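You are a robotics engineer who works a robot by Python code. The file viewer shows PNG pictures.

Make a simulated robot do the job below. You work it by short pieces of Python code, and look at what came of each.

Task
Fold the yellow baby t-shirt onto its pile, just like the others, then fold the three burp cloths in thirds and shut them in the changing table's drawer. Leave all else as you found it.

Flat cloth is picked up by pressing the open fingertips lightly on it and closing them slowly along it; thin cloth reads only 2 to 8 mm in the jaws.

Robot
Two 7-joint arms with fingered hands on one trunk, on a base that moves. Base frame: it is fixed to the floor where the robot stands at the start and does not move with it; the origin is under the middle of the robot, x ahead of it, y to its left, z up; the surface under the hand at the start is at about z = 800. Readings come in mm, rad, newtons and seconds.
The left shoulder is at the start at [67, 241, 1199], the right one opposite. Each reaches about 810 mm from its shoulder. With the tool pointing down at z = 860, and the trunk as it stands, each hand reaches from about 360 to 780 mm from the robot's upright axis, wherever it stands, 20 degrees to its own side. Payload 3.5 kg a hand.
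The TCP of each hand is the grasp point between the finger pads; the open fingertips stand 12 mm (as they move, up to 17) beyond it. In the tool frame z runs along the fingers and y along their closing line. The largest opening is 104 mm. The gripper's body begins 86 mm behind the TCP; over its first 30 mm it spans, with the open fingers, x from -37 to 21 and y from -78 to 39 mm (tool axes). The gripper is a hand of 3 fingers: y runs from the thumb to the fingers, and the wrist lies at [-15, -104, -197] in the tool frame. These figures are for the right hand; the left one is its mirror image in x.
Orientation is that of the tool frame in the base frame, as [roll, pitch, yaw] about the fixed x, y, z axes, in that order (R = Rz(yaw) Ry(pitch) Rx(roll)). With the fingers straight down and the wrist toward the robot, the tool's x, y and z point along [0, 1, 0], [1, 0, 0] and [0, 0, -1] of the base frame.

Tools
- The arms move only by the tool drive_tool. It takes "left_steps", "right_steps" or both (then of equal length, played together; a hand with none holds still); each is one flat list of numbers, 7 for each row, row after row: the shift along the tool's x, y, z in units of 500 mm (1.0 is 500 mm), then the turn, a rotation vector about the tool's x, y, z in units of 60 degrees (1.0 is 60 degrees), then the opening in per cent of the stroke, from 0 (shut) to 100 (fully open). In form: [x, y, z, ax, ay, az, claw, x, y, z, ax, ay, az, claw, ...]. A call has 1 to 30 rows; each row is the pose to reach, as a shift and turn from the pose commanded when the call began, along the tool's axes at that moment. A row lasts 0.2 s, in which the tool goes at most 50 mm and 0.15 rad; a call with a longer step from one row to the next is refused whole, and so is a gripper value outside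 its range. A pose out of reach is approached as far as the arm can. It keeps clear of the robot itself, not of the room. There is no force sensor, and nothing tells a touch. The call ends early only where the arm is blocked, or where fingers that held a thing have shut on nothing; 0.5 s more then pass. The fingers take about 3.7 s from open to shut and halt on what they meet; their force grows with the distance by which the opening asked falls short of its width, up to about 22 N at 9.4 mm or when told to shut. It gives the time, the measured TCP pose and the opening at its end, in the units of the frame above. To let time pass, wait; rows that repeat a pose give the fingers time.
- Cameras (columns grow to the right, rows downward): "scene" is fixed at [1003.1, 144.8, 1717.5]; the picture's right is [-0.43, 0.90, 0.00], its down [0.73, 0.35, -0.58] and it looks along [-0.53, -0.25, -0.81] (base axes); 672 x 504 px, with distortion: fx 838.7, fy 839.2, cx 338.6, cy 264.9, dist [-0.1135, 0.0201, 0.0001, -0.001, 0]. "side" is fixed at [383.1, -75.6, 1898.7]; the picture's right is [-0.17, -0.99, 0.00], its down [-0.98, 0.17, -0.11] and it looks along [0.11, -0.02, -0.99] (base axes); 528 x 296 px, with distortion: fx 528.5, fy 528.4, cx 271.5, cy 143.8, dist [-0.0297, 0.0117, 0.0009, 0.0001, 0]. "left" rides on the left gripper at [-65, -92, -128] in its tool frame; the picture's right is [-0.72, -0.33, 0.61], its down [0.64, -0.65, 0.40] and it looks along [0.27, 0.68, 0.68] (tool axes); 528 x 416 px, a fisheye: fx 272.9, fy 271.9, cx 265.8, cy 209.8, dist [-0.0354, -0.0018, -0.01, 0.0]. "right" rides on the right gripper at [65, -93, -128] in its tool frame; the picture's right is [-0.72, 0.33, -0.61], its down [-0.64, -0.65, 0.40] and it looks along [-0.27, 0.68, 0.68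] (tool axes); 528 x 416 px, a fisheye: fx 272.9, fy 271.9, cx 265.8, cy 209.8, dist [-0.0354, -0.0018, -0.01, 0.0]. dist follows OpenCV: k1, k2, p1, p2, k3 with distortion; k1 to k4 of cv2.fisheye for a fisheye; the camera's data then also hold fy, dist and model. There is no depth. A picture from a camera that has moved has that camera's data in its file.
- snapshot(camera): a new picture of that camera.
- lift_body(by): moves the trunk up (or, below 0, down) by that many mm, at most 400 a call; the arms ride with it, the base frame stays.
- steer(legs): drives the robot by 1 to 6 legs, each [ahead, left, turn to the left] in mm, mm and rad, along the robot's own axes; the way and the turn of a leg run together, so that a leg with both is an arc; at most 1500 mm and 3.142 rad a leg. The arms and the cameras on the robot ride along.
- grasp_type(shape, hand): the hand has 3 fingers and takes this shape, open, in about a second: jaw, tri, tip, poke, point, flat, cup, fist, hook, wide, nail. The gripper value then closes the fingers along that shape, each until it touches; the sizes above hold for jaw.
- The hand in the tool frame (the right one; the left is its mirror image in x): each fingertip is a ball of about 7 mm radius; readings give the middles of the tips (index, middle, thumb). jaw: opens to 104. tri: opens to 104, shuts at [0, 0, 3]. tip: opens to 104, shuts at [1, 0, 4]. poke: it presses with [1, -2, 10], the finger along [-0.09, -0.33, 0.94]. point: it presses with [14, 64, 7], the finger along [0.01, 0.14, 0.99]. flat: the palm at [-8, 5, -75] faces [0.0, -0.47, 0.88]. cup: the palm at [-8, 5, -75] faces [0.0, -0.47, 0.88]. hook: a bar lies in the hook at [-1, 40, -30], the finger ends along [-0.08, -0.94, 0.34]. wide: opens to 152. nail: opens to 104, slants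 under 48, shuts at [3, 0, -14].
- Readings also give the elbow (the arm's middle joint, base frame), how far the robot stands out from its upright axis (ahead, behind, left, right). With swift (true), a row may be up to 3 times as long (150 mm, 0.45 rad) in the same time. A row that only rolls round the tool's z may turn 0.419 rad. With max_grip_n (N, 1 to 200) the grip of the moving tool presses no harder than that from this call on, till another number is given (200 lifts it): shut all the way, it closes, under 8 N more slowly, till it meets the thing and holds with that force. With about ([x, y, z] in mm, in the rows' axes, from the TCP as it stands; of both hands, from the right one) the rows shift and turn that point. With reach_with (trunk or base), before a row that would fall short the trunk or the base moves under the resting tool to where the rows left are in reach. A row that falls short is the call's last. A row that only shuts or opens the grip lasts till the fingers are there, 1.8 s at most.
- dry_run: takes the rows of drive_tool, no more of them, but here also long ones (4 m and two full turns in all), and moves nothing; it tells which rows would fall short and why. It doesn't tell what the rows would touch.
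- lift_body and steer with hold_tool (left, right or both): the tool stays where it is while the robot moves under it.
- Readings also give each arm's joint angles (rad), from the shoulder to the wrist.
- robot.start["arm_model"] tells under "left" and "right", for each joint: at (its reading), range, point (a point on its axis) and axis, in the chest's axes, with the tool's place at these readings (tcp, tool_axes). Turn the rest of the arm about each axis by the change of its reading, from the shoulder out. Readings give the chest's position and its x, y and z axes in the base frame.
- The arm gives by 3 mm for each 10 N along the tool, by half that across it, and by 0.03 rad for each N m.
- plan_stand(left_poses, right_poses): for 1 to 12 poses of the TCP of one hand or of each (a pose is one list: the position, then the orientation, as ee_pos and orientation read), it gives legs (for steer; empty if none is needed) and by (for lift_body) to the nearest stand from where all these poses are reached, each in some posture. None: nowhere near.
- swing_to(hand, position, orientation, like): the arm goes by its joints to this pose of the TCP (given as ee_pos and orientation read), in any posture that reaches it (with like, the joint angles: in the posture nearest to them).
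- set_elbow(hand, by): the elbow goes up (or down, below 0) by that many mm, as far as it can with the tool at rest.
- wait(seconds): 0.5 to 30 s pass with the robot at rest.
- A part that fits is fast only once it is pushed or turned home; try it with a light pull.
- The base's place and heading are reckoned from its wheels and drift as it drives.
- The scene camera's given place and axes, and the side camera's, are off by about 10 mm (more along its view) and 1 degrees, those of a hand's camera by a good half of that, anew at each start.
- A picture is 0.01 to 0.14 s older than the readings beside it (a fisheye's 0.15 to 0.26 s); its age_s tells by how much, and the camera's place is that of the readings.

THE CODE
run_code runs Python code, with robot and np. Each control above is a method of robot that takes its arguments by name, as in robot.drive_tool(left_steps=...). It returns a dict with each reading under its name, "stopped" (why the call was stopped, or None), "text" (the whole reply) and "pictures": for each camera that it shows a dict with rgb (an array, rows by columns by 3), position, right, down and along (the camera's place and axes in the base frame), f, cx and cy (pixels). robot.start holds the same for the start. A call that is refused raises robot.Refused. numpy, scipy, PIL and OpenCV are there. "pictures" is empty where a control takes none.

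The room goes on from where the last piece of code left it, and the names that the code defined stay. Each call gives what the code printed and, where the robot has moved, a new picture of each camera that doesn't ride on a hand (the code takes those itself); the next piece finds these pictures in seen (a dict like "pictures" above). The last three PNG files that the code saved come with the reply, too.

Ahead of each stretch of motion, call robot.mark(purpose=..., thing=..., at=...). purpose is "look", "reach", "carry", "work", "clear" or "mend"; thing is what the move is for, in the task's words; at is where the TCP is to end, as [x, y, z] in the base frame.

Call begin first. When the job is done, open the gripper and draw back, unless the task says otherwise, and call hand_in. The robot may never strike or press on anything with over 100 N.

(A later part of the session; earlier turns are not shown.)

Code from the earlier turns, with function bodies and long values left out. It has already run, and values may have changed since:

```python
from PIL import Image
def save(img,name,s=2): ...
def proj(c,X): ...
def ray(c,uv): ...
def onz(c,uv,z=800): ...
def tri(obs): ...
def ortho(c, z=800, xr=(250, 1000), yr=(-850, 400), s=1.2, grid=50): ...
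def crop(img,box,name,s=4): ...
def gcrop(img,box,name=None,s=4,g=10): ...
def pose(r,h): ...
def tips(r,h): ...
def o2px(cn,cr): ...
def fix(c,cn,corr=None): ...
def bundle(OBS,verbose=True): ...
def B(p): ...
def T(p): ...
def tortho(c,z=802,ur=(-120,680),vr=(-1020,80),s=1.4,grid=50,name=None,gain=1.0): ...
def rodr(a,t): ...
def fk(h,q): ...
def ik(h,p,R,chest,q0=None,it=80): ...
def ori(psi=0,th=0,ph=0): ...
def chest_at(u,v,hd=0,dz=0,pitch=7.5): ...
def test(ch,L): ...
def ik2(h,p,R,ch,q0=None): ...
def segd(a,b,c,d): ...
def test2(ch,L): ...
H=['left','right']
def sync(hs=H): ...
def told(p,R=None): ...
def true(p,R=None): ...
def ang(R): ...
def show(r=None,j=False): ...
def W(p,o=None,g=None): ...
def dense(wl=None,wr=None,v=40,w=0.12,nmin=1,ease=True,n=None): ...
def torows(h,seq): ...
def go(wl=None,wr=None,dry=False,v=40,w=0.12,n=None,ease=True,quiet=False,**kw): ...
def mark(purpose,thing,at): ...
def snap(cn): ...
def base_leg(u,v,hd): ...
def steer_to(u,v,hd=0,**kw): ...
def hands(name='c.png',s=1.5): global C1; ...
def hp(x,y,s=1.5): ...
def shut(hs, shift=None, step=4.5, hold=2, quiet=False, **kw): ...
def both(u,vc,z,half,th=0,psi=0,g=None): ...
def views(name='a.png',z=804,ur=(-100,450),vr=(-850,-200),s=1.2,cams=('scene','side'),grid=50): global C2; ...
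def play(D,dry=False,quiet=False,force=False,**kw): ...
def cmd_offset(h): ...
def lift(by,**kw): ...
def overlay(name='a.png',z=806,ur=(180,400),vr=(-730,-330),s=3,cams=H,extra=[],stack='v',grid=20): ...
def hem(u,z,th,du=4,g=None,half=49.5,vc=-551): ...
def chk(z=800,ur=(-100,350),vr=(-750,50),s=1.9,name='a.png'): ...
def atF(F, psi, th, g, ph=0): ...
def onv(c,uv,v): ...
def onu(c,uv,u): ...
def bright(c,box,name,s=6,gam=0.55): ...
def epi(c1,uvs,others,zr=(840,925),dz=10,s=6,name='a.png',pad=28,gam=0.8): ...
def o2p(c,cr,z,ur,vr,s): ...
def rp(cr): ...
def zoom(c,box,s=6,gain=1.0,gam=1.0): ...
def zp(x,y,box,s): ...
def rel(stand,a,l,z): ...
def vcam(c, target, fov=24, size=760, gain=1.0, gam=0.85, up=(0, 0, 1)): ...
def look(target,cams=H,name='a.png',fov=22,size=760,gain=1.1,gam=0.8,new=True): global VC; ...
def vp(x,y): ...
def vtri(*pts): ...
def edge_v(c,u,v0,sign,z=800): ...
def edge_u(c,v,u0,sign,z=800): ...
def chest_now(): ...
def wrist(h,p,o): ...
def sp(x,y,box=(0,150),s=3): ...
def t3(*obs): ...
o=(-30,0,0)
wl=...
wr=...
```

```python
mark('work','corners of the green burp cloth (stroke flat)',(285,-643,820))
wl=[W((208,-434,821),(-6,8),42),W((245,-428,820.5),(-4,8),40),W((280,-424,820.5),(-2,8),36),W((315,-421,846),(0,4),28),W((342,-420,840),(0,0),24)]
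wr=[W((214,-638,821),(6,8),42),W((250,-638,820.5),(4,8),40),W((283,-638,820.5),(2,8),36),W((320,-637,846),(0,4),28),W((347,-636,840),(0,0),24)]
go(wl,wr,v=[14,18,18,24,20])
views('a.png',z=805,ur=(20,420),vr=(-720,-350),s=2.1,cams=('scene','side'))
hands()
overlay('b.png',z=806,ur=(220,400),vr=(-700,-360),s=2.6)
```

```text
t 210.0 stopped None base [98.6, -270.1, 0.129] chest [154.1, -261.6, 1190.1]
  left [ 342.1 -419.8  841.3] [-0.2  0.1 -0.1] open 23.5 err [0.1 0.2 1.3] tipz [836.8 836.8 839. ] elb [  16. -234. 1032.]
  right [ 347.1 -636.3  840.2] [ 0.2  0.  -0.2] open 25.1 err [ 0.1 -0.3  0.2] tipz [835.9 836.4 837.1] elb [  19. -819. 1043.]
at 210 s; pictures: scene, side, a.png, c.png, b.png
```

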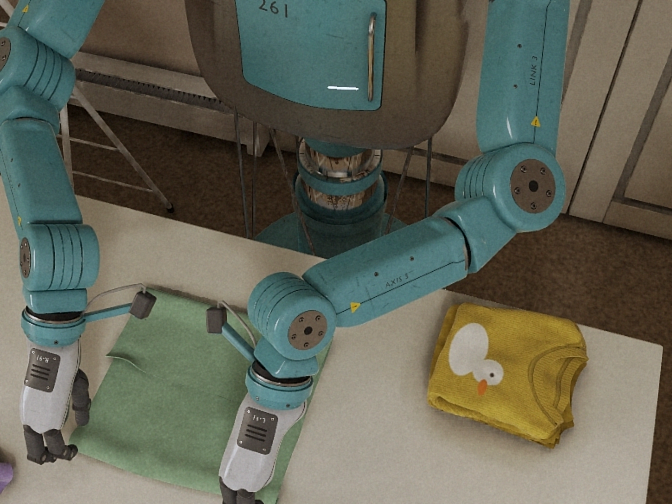

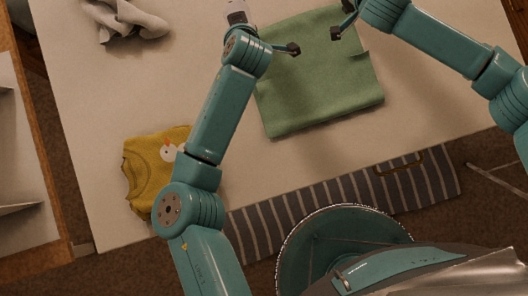

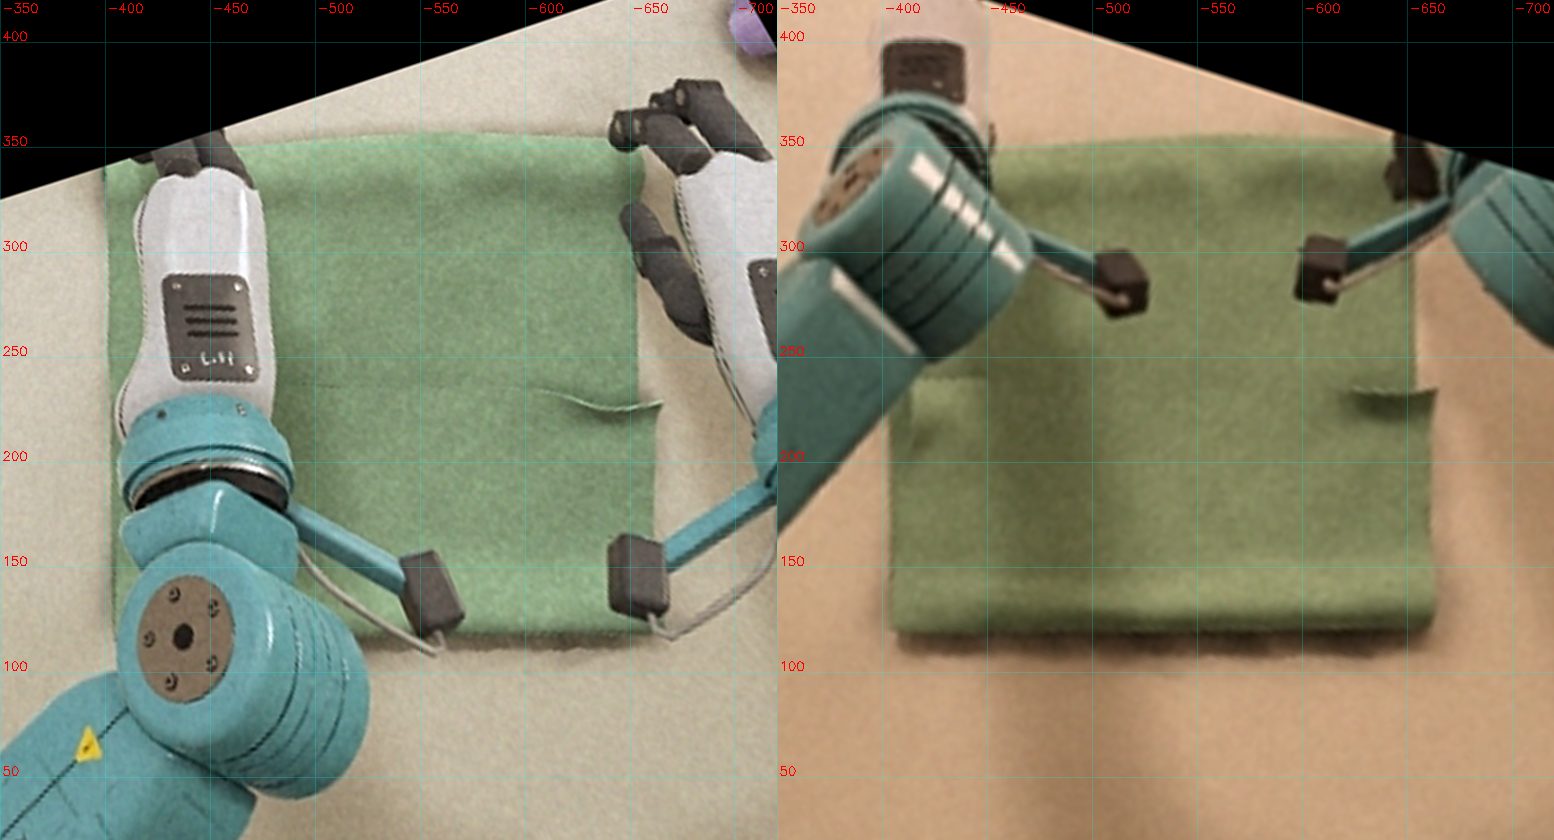

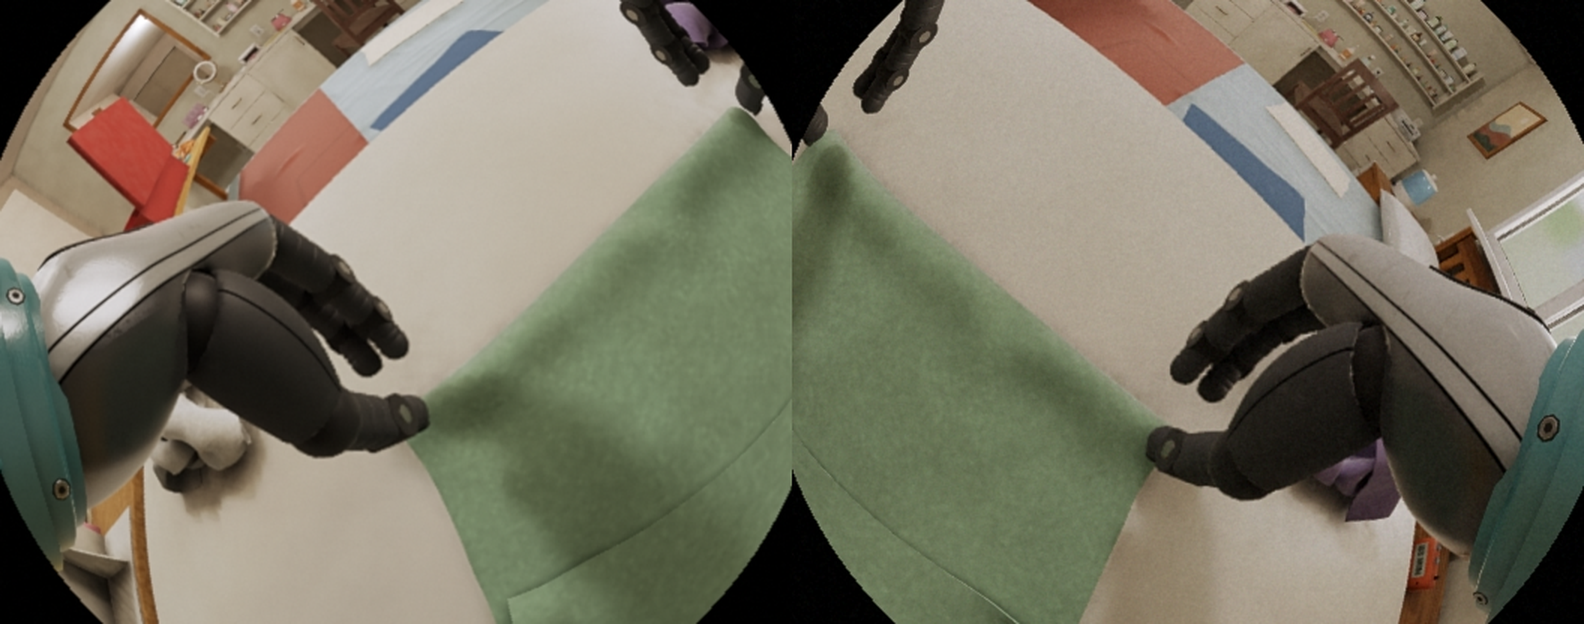

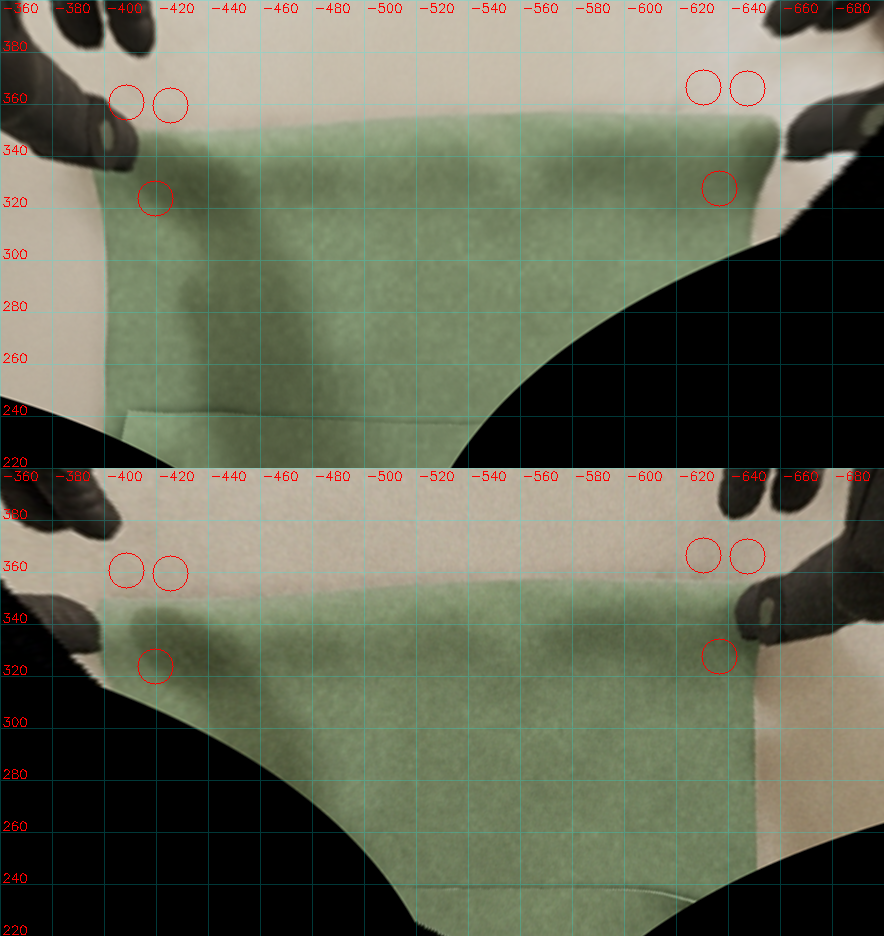

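```python
mark('reach','far corners of the green burp cloth',(346,-634,812))
go([W((340,-419,812),(0,0),24)],[W((346,-634,812),(0,0),24)],v=11)
shut(H,shift={'left':(-2,0,0),'right':(-2,0,0)},step=3.5)
mark('work','far third of the green burp cloth',(165,-640,830))
go([W((328,-419,845),(0,2),0),W((298,-420,875),(0,6),0),W((255,-421,888),(0,10),0)],[W((333,-634,845),(0,2),0),W((302,-635,875),(0,6),0),W((258,-636,888),(0,10),0)],v=22)
hands()
zoom(snap('scene'),(0,250,400,504),3,1.3,0.85).save('a.png')
```

```text
t 211.3 stopped None base [98.6, -270.1, 0.129] chest [153.9, -261.6, 1190.2]
  left [ 340.3 -418.8  813.3] [-0.2  0.2  0. ] open 23.7 err [0.3 0.2 1.3] tipz [810.  808.9 810.5] elb [  10. -238. 1022.]
  right [ 345.6 -634.1  812.6] [ 0.   0.1 -0.2] open 25.1 err [-0.4 -0.1  0.6] tipz [808.3 808.9 809.5] elb [  15. -812. 1033.]
t 213.7 stopped None base [98.6, -270.1, 0.129] chest [153.8, -261.5, 1190.2]
  left [ 338.  -418.5  813.8] [-0.2  0.2 -0.1] open 7.4 err [-0.   0.5  1.8] tipz [810.3 812.8 814. ] elb [   9. -236. 1021.]
  right [ 343.6 -634.3  812.8] [ 0.2  0.1 -0.2] open 5.3 err [-0.4 -0.3  0.8] tipz [809.5 812.  811.9] elb [  14. -814. 1032.]
t 215.6 stopped None base [98.6, -270.1, 0.129] chest [153.9, -261.6, 1191.2]
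  left [ 254.7 -421.3  889.2] [-0.   9.8 -0.2] open 3.0 err [-0.3 -0.3  1.2] tipz [888.2 887.9 887.6] elb [ -24. -172. 1007.]
  right [ 257.8 -636.   888.2] [0.1 9.9 0.1] open 4.4 err [-0.2 -0.   0.2] tipz [886.3 888.2 886.6] elb [ -21. -889. 1021.]
at 216 s; pictures: scene, side, c.png, a.png
```

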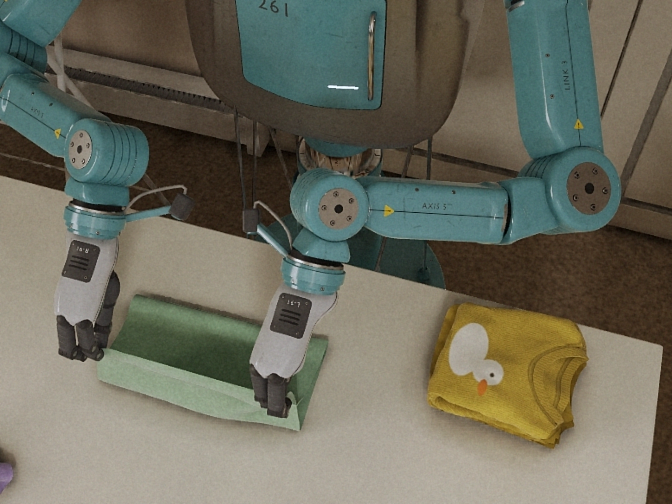

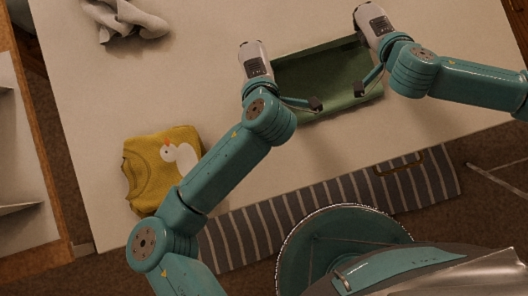

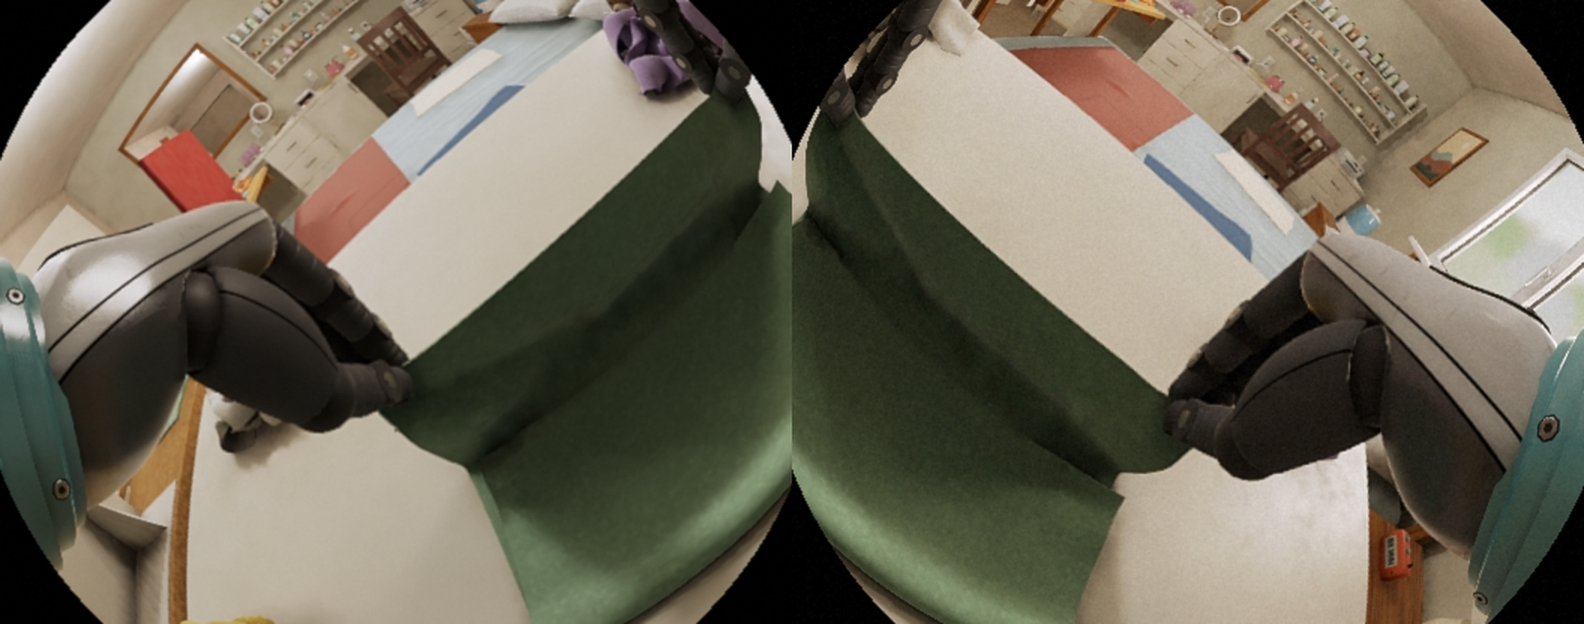

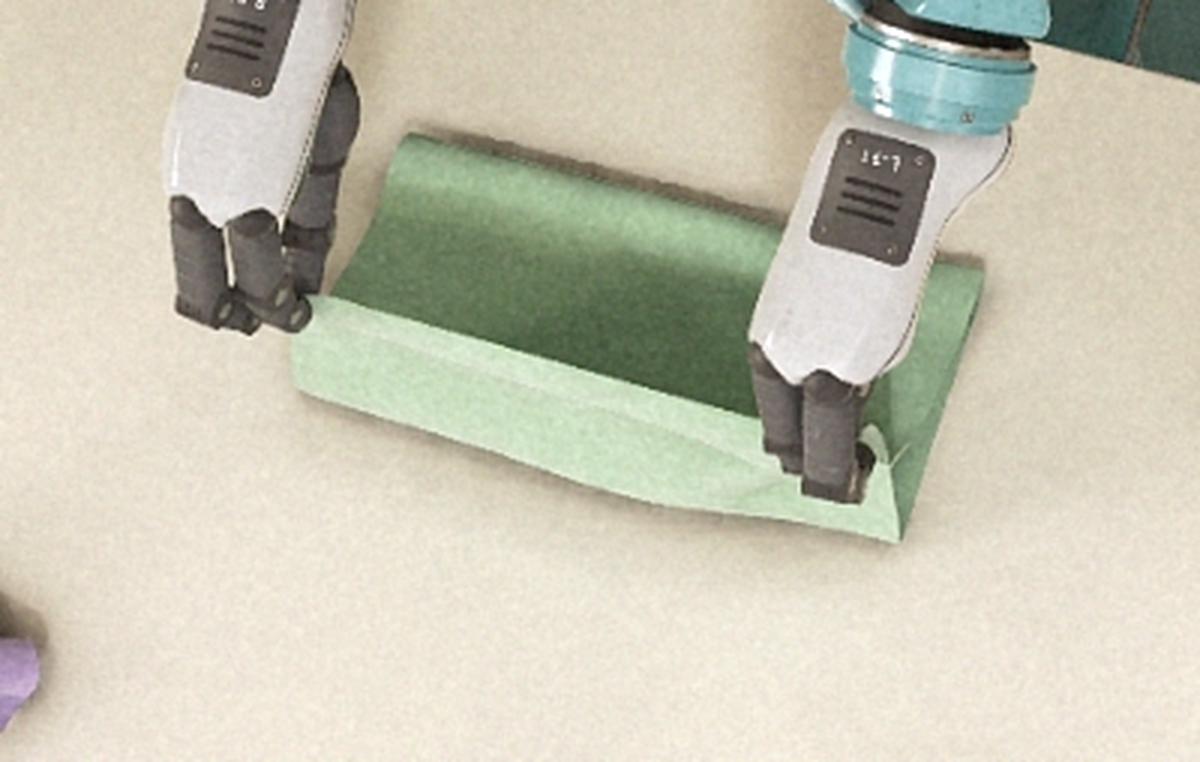

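```python
views('a.png',z=806,ur=(60,340),vr=(-700,-370),s=2.3,cams=('scene','side','left','right'),grid=20)
```

```text
at 216 s; pictures: a.png
```

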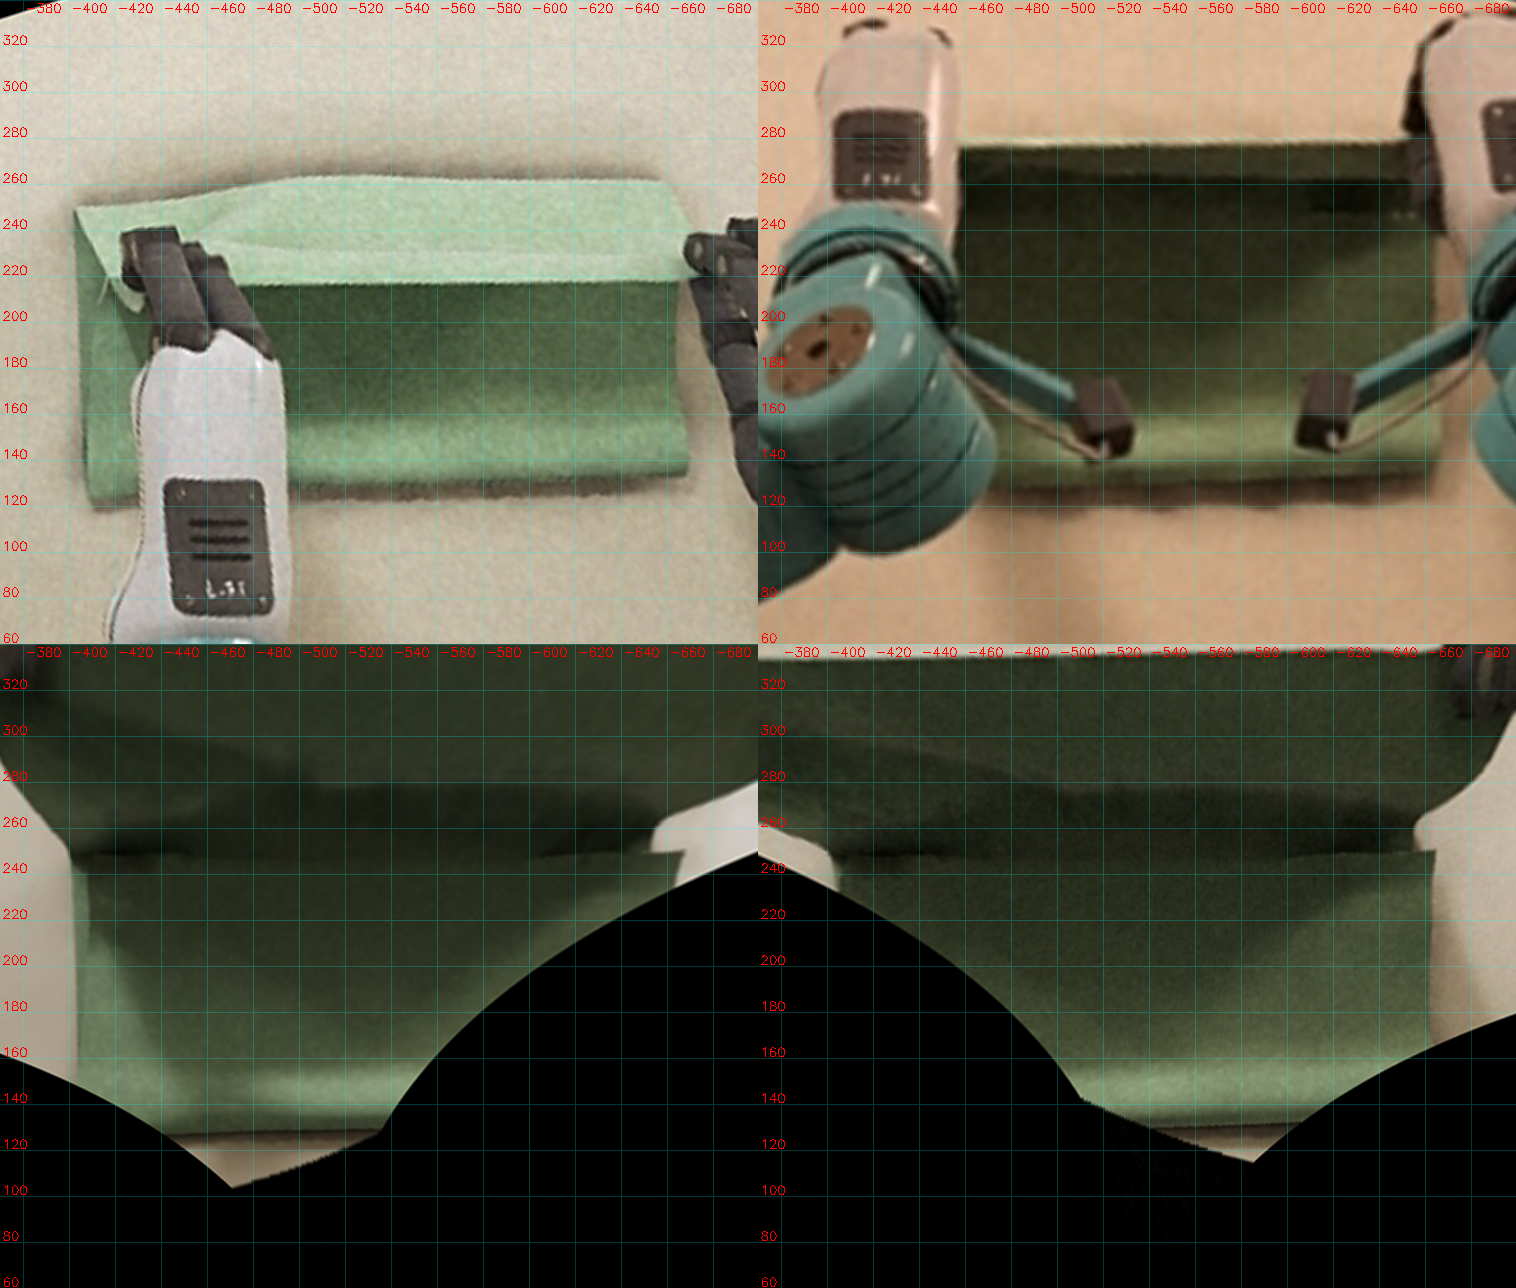

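```python
go([W((212,-423,870),(0,15),0),W((180,-424,828),(0,18),0)],[W((210,-639,870),(0,15),0),W((174,-642,828),(0,18),0)],v=22,quiet=True)
mark('clear','far third of the green burp cloth',(168,-642,832))
go([W((172,-424,829),(0,10),20),W((174,-424,833),(0,-5),42)],[W((166,-642,829),(0,10),20),W((168,-642,833),(0,-5),42)],v=10)
views('a.png',z=806,ur=(60,340),vr=(-700,-370),s=2.3,cams=('scene','side'),grid=20)
hands()
```

```text
t 219.7 stopped None base [98.6, -270.1, 0.129] chest [153.9, -261.6, 1190.6]
  left [ 173.8 -423.9  833.8] [ 0.1 -5.  -0.2] open 40.9 err [-0.2  0.1  0.8] tipz [827.3 827.3 833.2] elb [ -46. -168.  986.]
  right [ 167.3 -641.9  834. ] [ 0.  -5.   0.1] open 42.1 err [-0.7  0.1  1. ] tipz [827.2 827.7 833.1] elb [ -46. -904. 1003.]
at 220 s; pictures: scene, side, a.png, c.png
```

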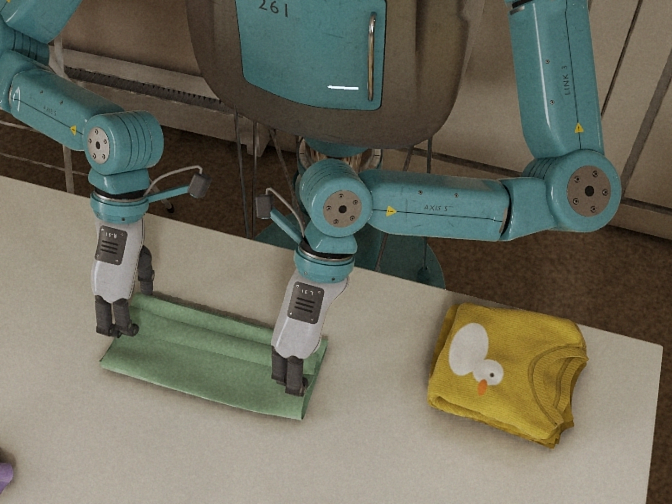

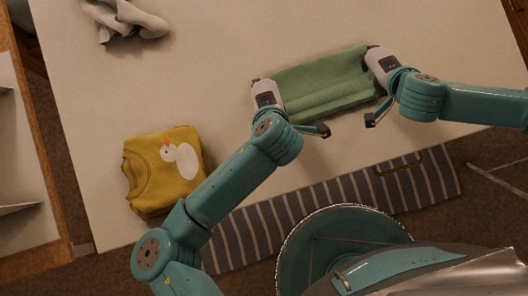

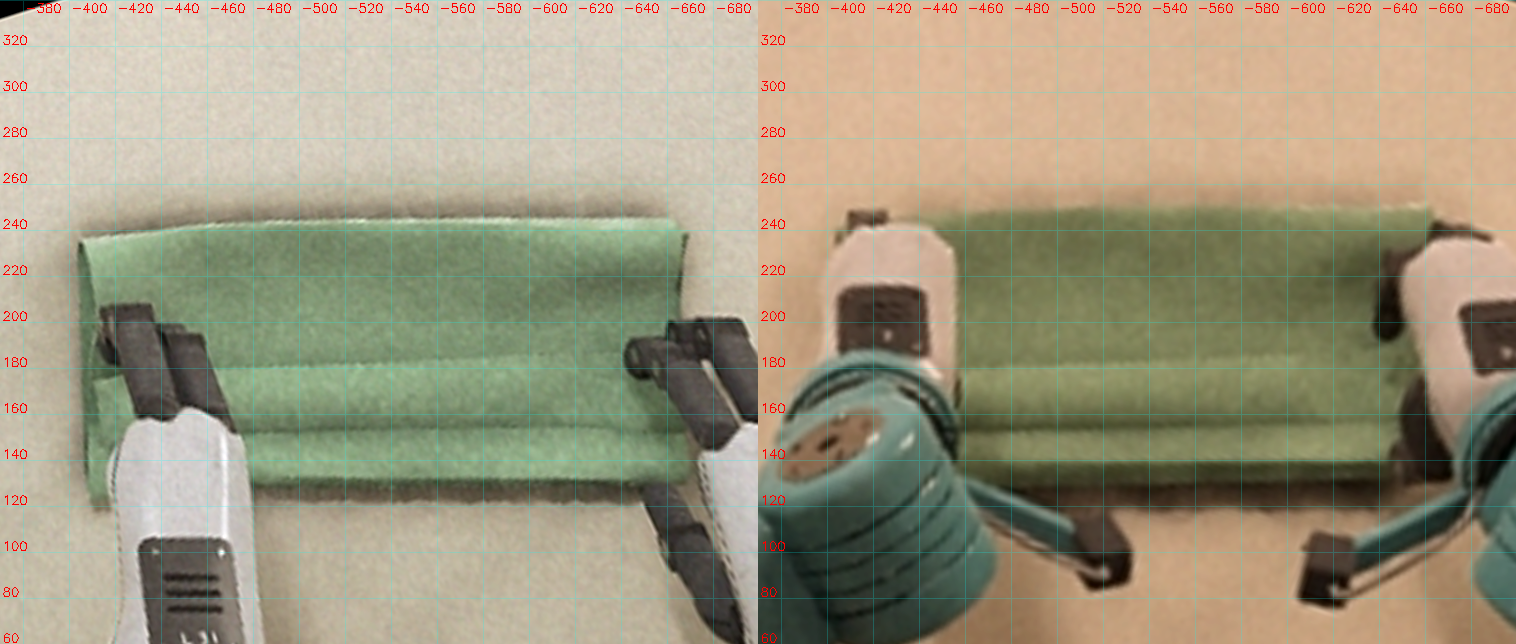

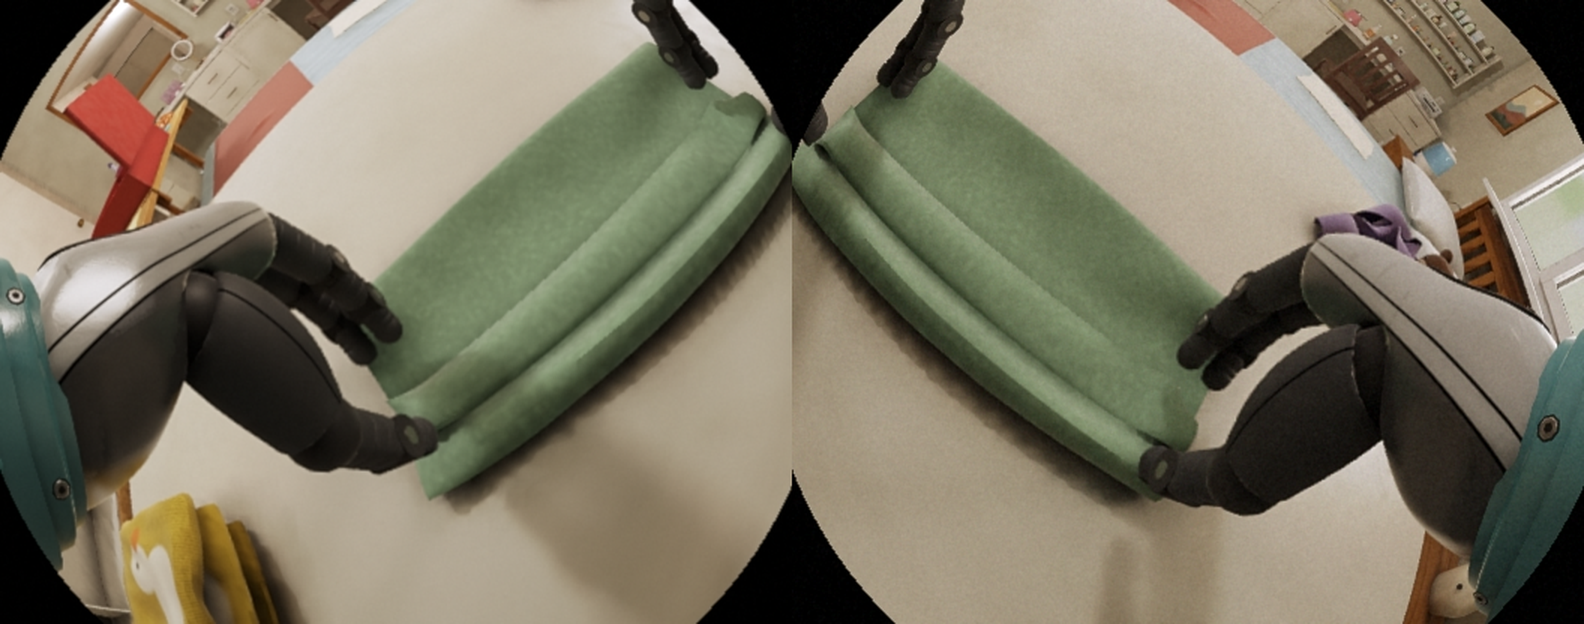

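```python
mark('work','edge of the green burp cloth (stroke flat)',(90,-636,828))
wl=[W((170,-428,825),(0,-8),42),W((130,-428,825.5),(0,-8),42),W((92,-428,828),(0,-8),42),W((85,-424,870),(0,-3),42)]
wr=[W((172,-636,825),(0,-8),42),W((132,-638,825.5),(0,-8),42),W((95,-640,828),(0,-8),42),W((88,-644,870),(0,-3),42)]
go(wl,wr,v=[10,14,16,22])
views('a.png',z=808,ur=(60,340),vr=(-700,-370),s=2.3,cams=('scene','side'),grid=20)
hands()
```

```text
t 222.2 stopped None base [98.6, -270.1, 0.129] chest [153.6, -261.5, 1191.0]
  left [  84.5 -423.2  870.5] [ 0.1 -2.9  0.2] open 41.2 err [-0.5  0.8  0.5] tipz [865.  865.1 868.8] elb [ -67. -153.  977.]
  right [  88.  -644.3  870.1] [ 0.  -3.2 -0.2] open 42.3 err [-0.  -0.3  0.1] tipz [864.2 864.8 868.3] elb [ -62. -923. 1002.]
at 222 s; pictures: scene, side, a.png, c.png
```

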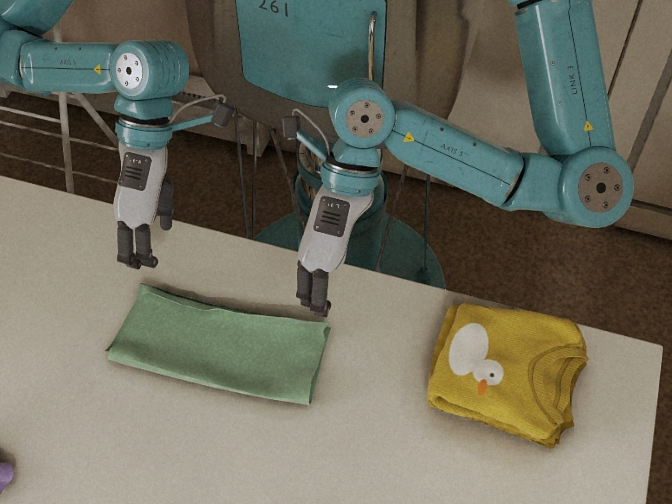

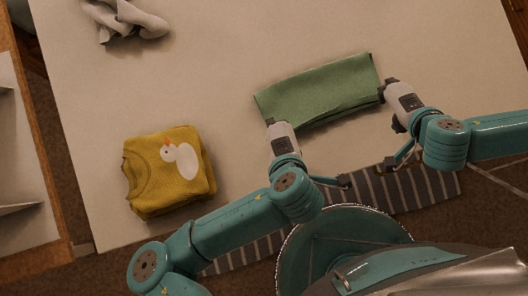

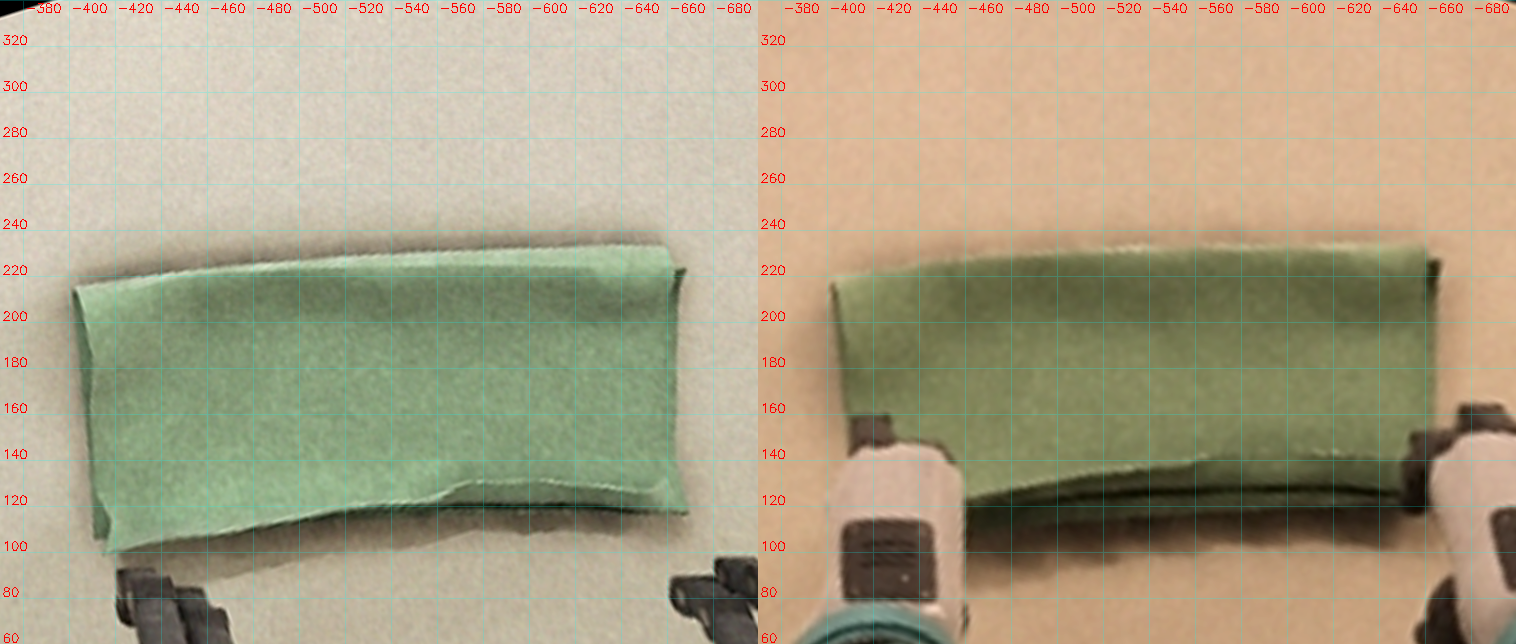

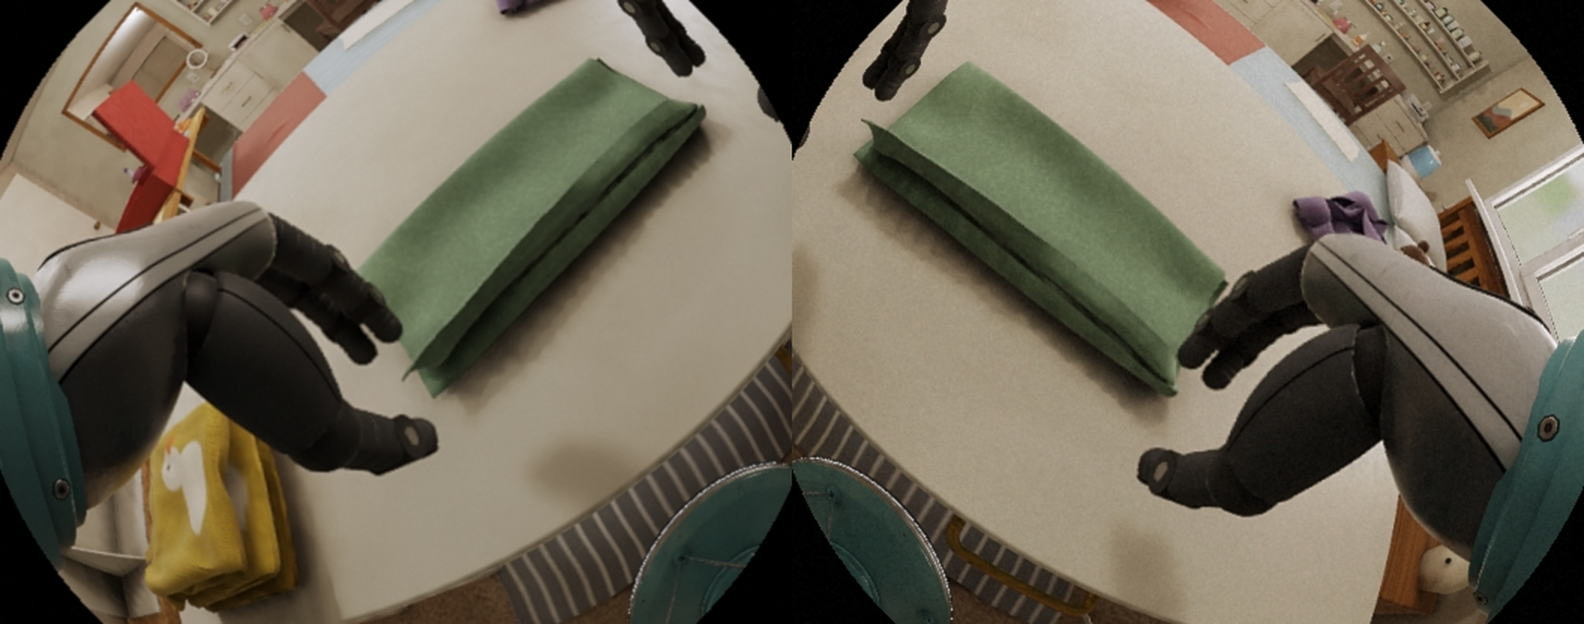

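```python
cl=snap('left'); cr=snap('right')
a=vcam(cl,(135,-620,815),15,760,1.4,0.65)[0]; b=vcam(cr,(135,-450,815),15,760,1.4,0.65)[0]
Image.fromarray(np.hstack([a,b])).save('a.png')
zoom(snap('scene'),(90,265,350,420),6,1.35,0.9).save('b.png')
```

```text
at 222 s; pictures: a.png, b.png
```

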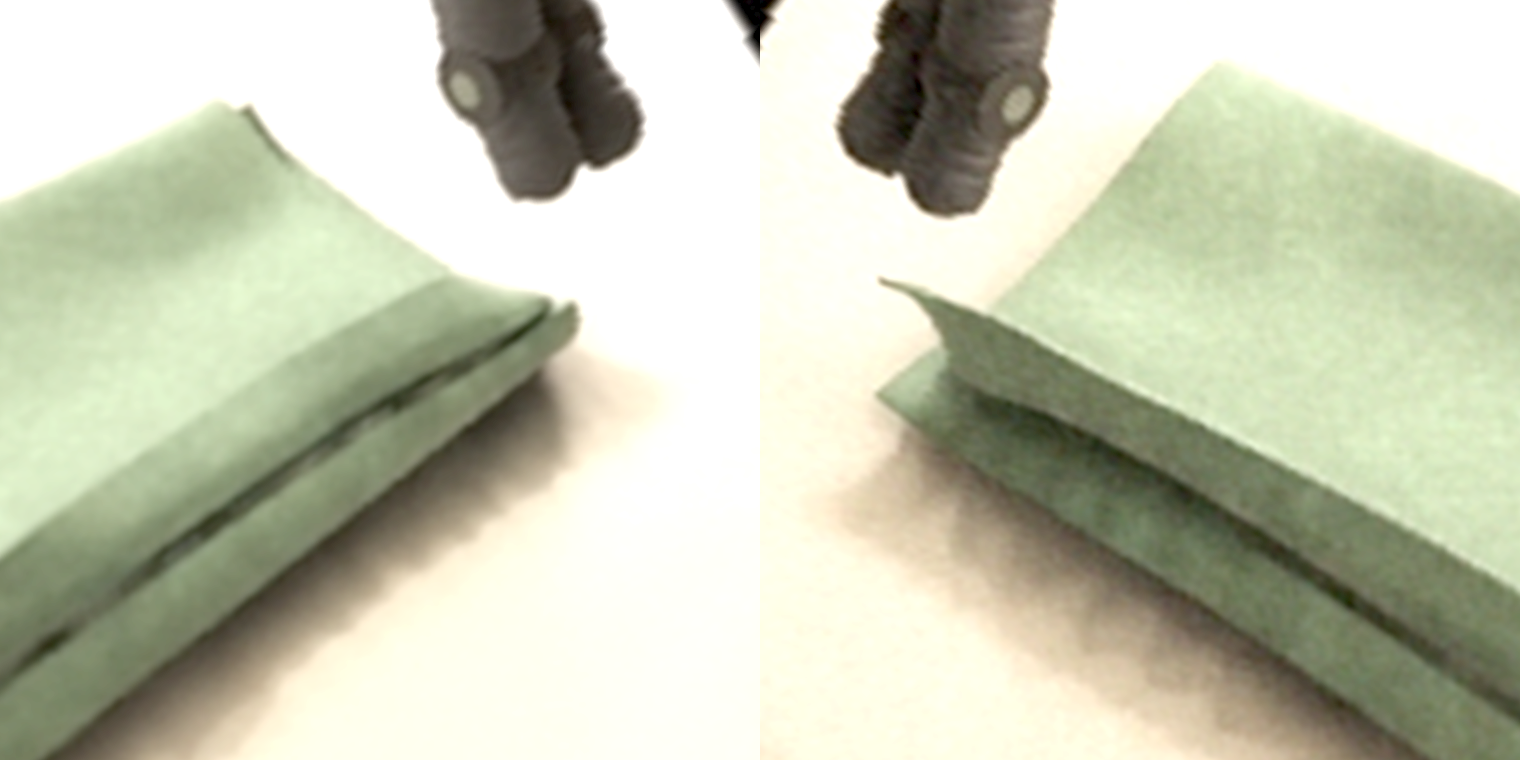

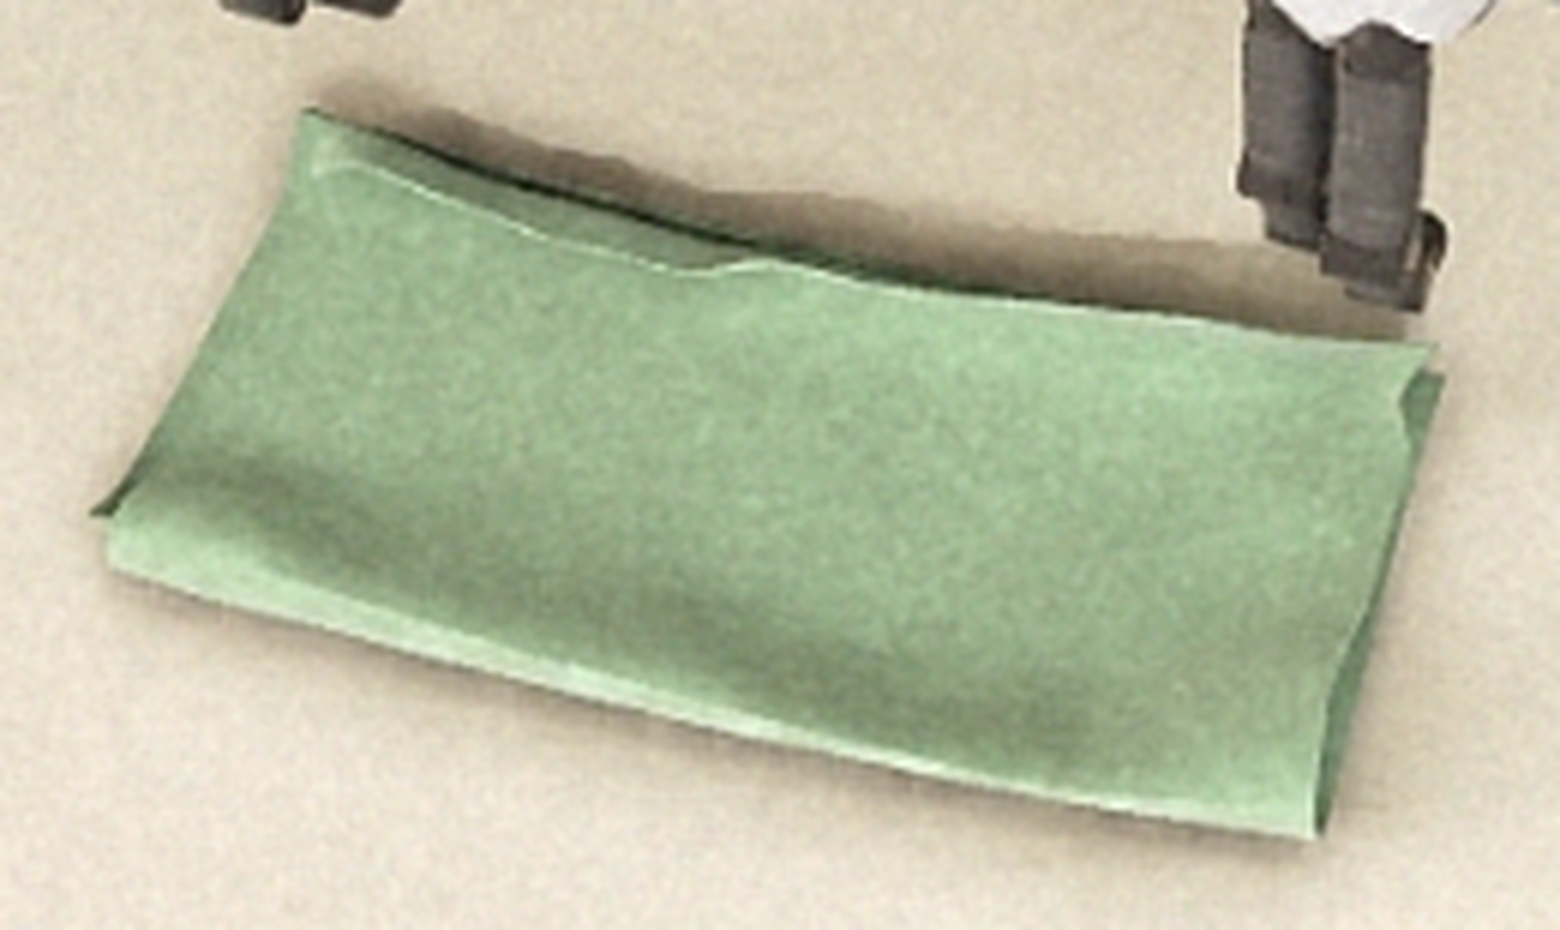

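```python
sc=snap('scene')
look((135,-535,815),fov=40,name='a.png',gain=1.3,gam=0.7)
VCa=list(VC)
i1,v1=vcam(cl,(135,-620,815),15,760); i2,v2=vcam(cr,(135,-450,815),15,760)
def S(x,y): return (sc,zp(x,y,(90,265),6))
def P(v,x,y): return (v['c'],v['uv'][int(y),int(x)].astype(float))
print('L lip corner',t3(S(1438,345),P(v2,880-760,280)))
print('L near fold corner',t3(S(1445,375),P(v2,877-760,395)))
print('R lip corner',t3(S(312,178),P(v1,447,272)))
print('R fold corner',t3(S(305,108),P(v1,575,303)))
print('R inner corner',t3(S(92,515),P(v1,250,106)))
print('R far fold',t3(S(110,530),P(v1,218,102)))
```

```text
L lip corner (array([ 110.4, -409.4,  829.5]), [[0.9, -0.5], [1.1, 0.3]])
L near fold corner (array([ 103.4, -410.9,  805.2]), [[0.4, -0.2], [0.5, 0.1]])
R lip corner (array([ 142.9, -648.8,  823.2]), [[1.9, 1.8], [1.7, -2.2]])
R fold corner (array([ 123. , -662.7,  817.9]), [[0.7, 0.7], [0.7, -0.8]])
R inner corner (array([ 226.5, -663.5,  813.9]), [[0.6, 0.5], [0.4, -0.6]])
R far fold (array([ 229.8, -656.9,  816.5]), [[0.8, 0.6], [0.5, -0.7]])
at 222 s; pictures: a.png
```

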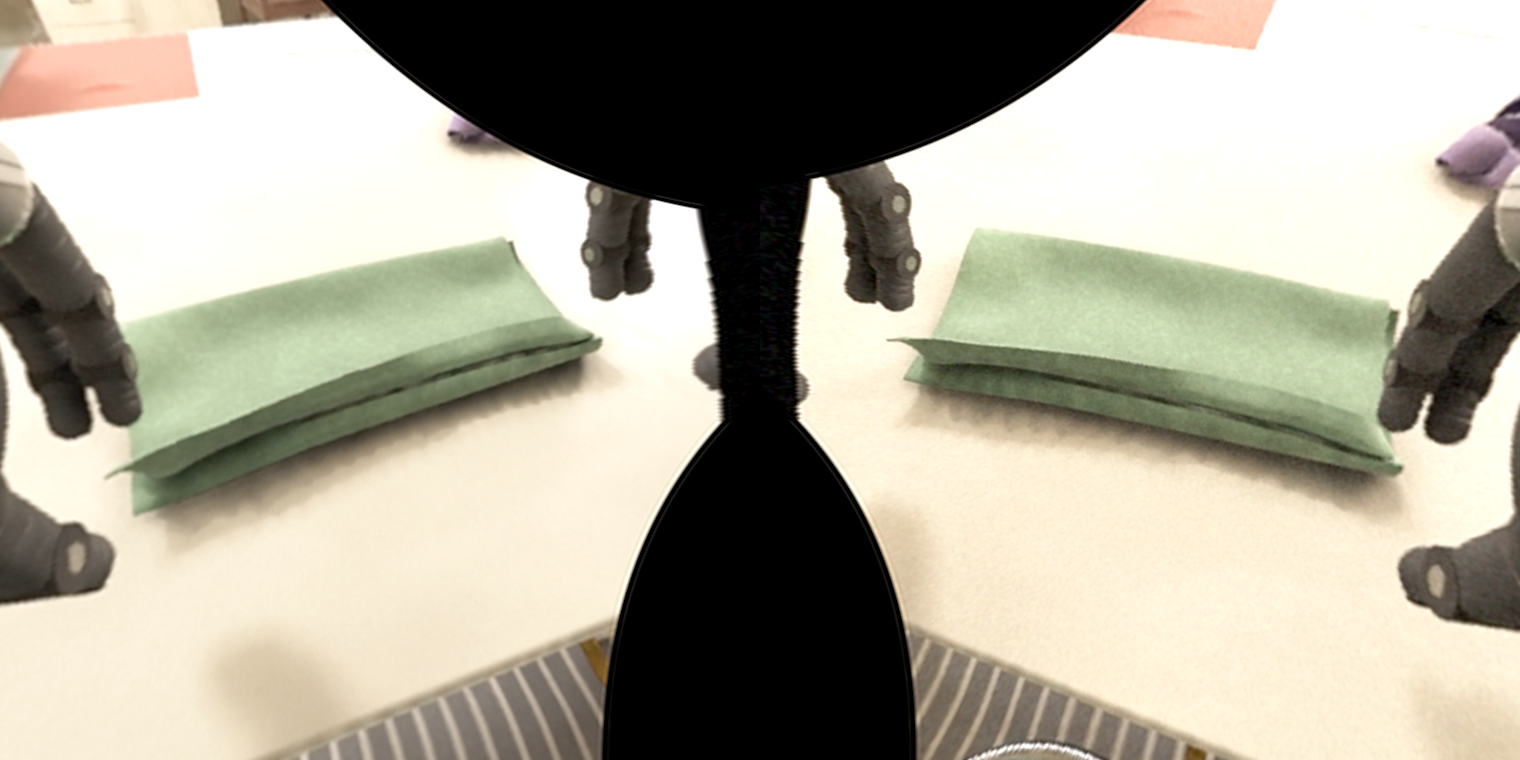

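```python
mark('mend','curled edge of the green burp cloth',(134,-625,827))
go([W((116,-434,852),(0,2),30),W((120,-435,827),(0,3),28)],[W((130,-628,854),(0,-10),30),W((135,-625,827),(0,-12),28)],v=[25,13])
cl=snap('left'); cr=snap('right')
a=vcam(cl,(135,-620,820),15,760,1.3,0.7)[0]; b=vcam(cr,(120,-440,820),15,760,1.3,0.7)[0]
Image.fromarray(np.hstack([a,b])).save('a.png')
shut(H,shift={'right':(-6,0,0)})
cl=snap('left'); cr=snap('right')
a=vcam(cl,(135,-620,820),15,760,1.3,0.7)[0]; b=vcam(cr,(120,-440,820),15,760,1.3,0.7)[0]
Image.fromarray(np.hstack([a,b])).save('b.png')
```

```text
t 223.9 stopped None base [98.6, -270.1, 0.129] chest [153.8, -261.5, 1191.1]
  left [ 119.9 -434.4  827.5] [ 0.2  3.1 -0.1] open 27.4 err [-0.1  0.6  0.5] tipz [824.2 824.6 823.5] elb [ -75. -156.  969.]
  right [ 135.3 -624.5  827.1] [  0.1 -11.9   0.2] open 27.6 err [0.3 0.5 0.1] tipz [820.  818.3 829.6] elb [ -44. -891.  996.]
t 226.4 stopped None base [98.6, -270.1, 0.129] chest [153.8, -261.6, 1191.1]
  left [ 120.  -434.6  827.9] [ 0.2  3.1 -0.1] open 0.0 err [0.  0.4 0.9] tipz [823.2 823.2 822.8] elb [ -74. -156.  969.]
  right [ 128.9 -625.1  827.2] [  0.  -11.9   0.2] open 0.0 err [-0.1 -0.1  0.2] tipz [821.5 820.9 824. ] elb [ -46. -892.  995.]
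at 226 s; pictures: scene, side, a.png, b.png
```

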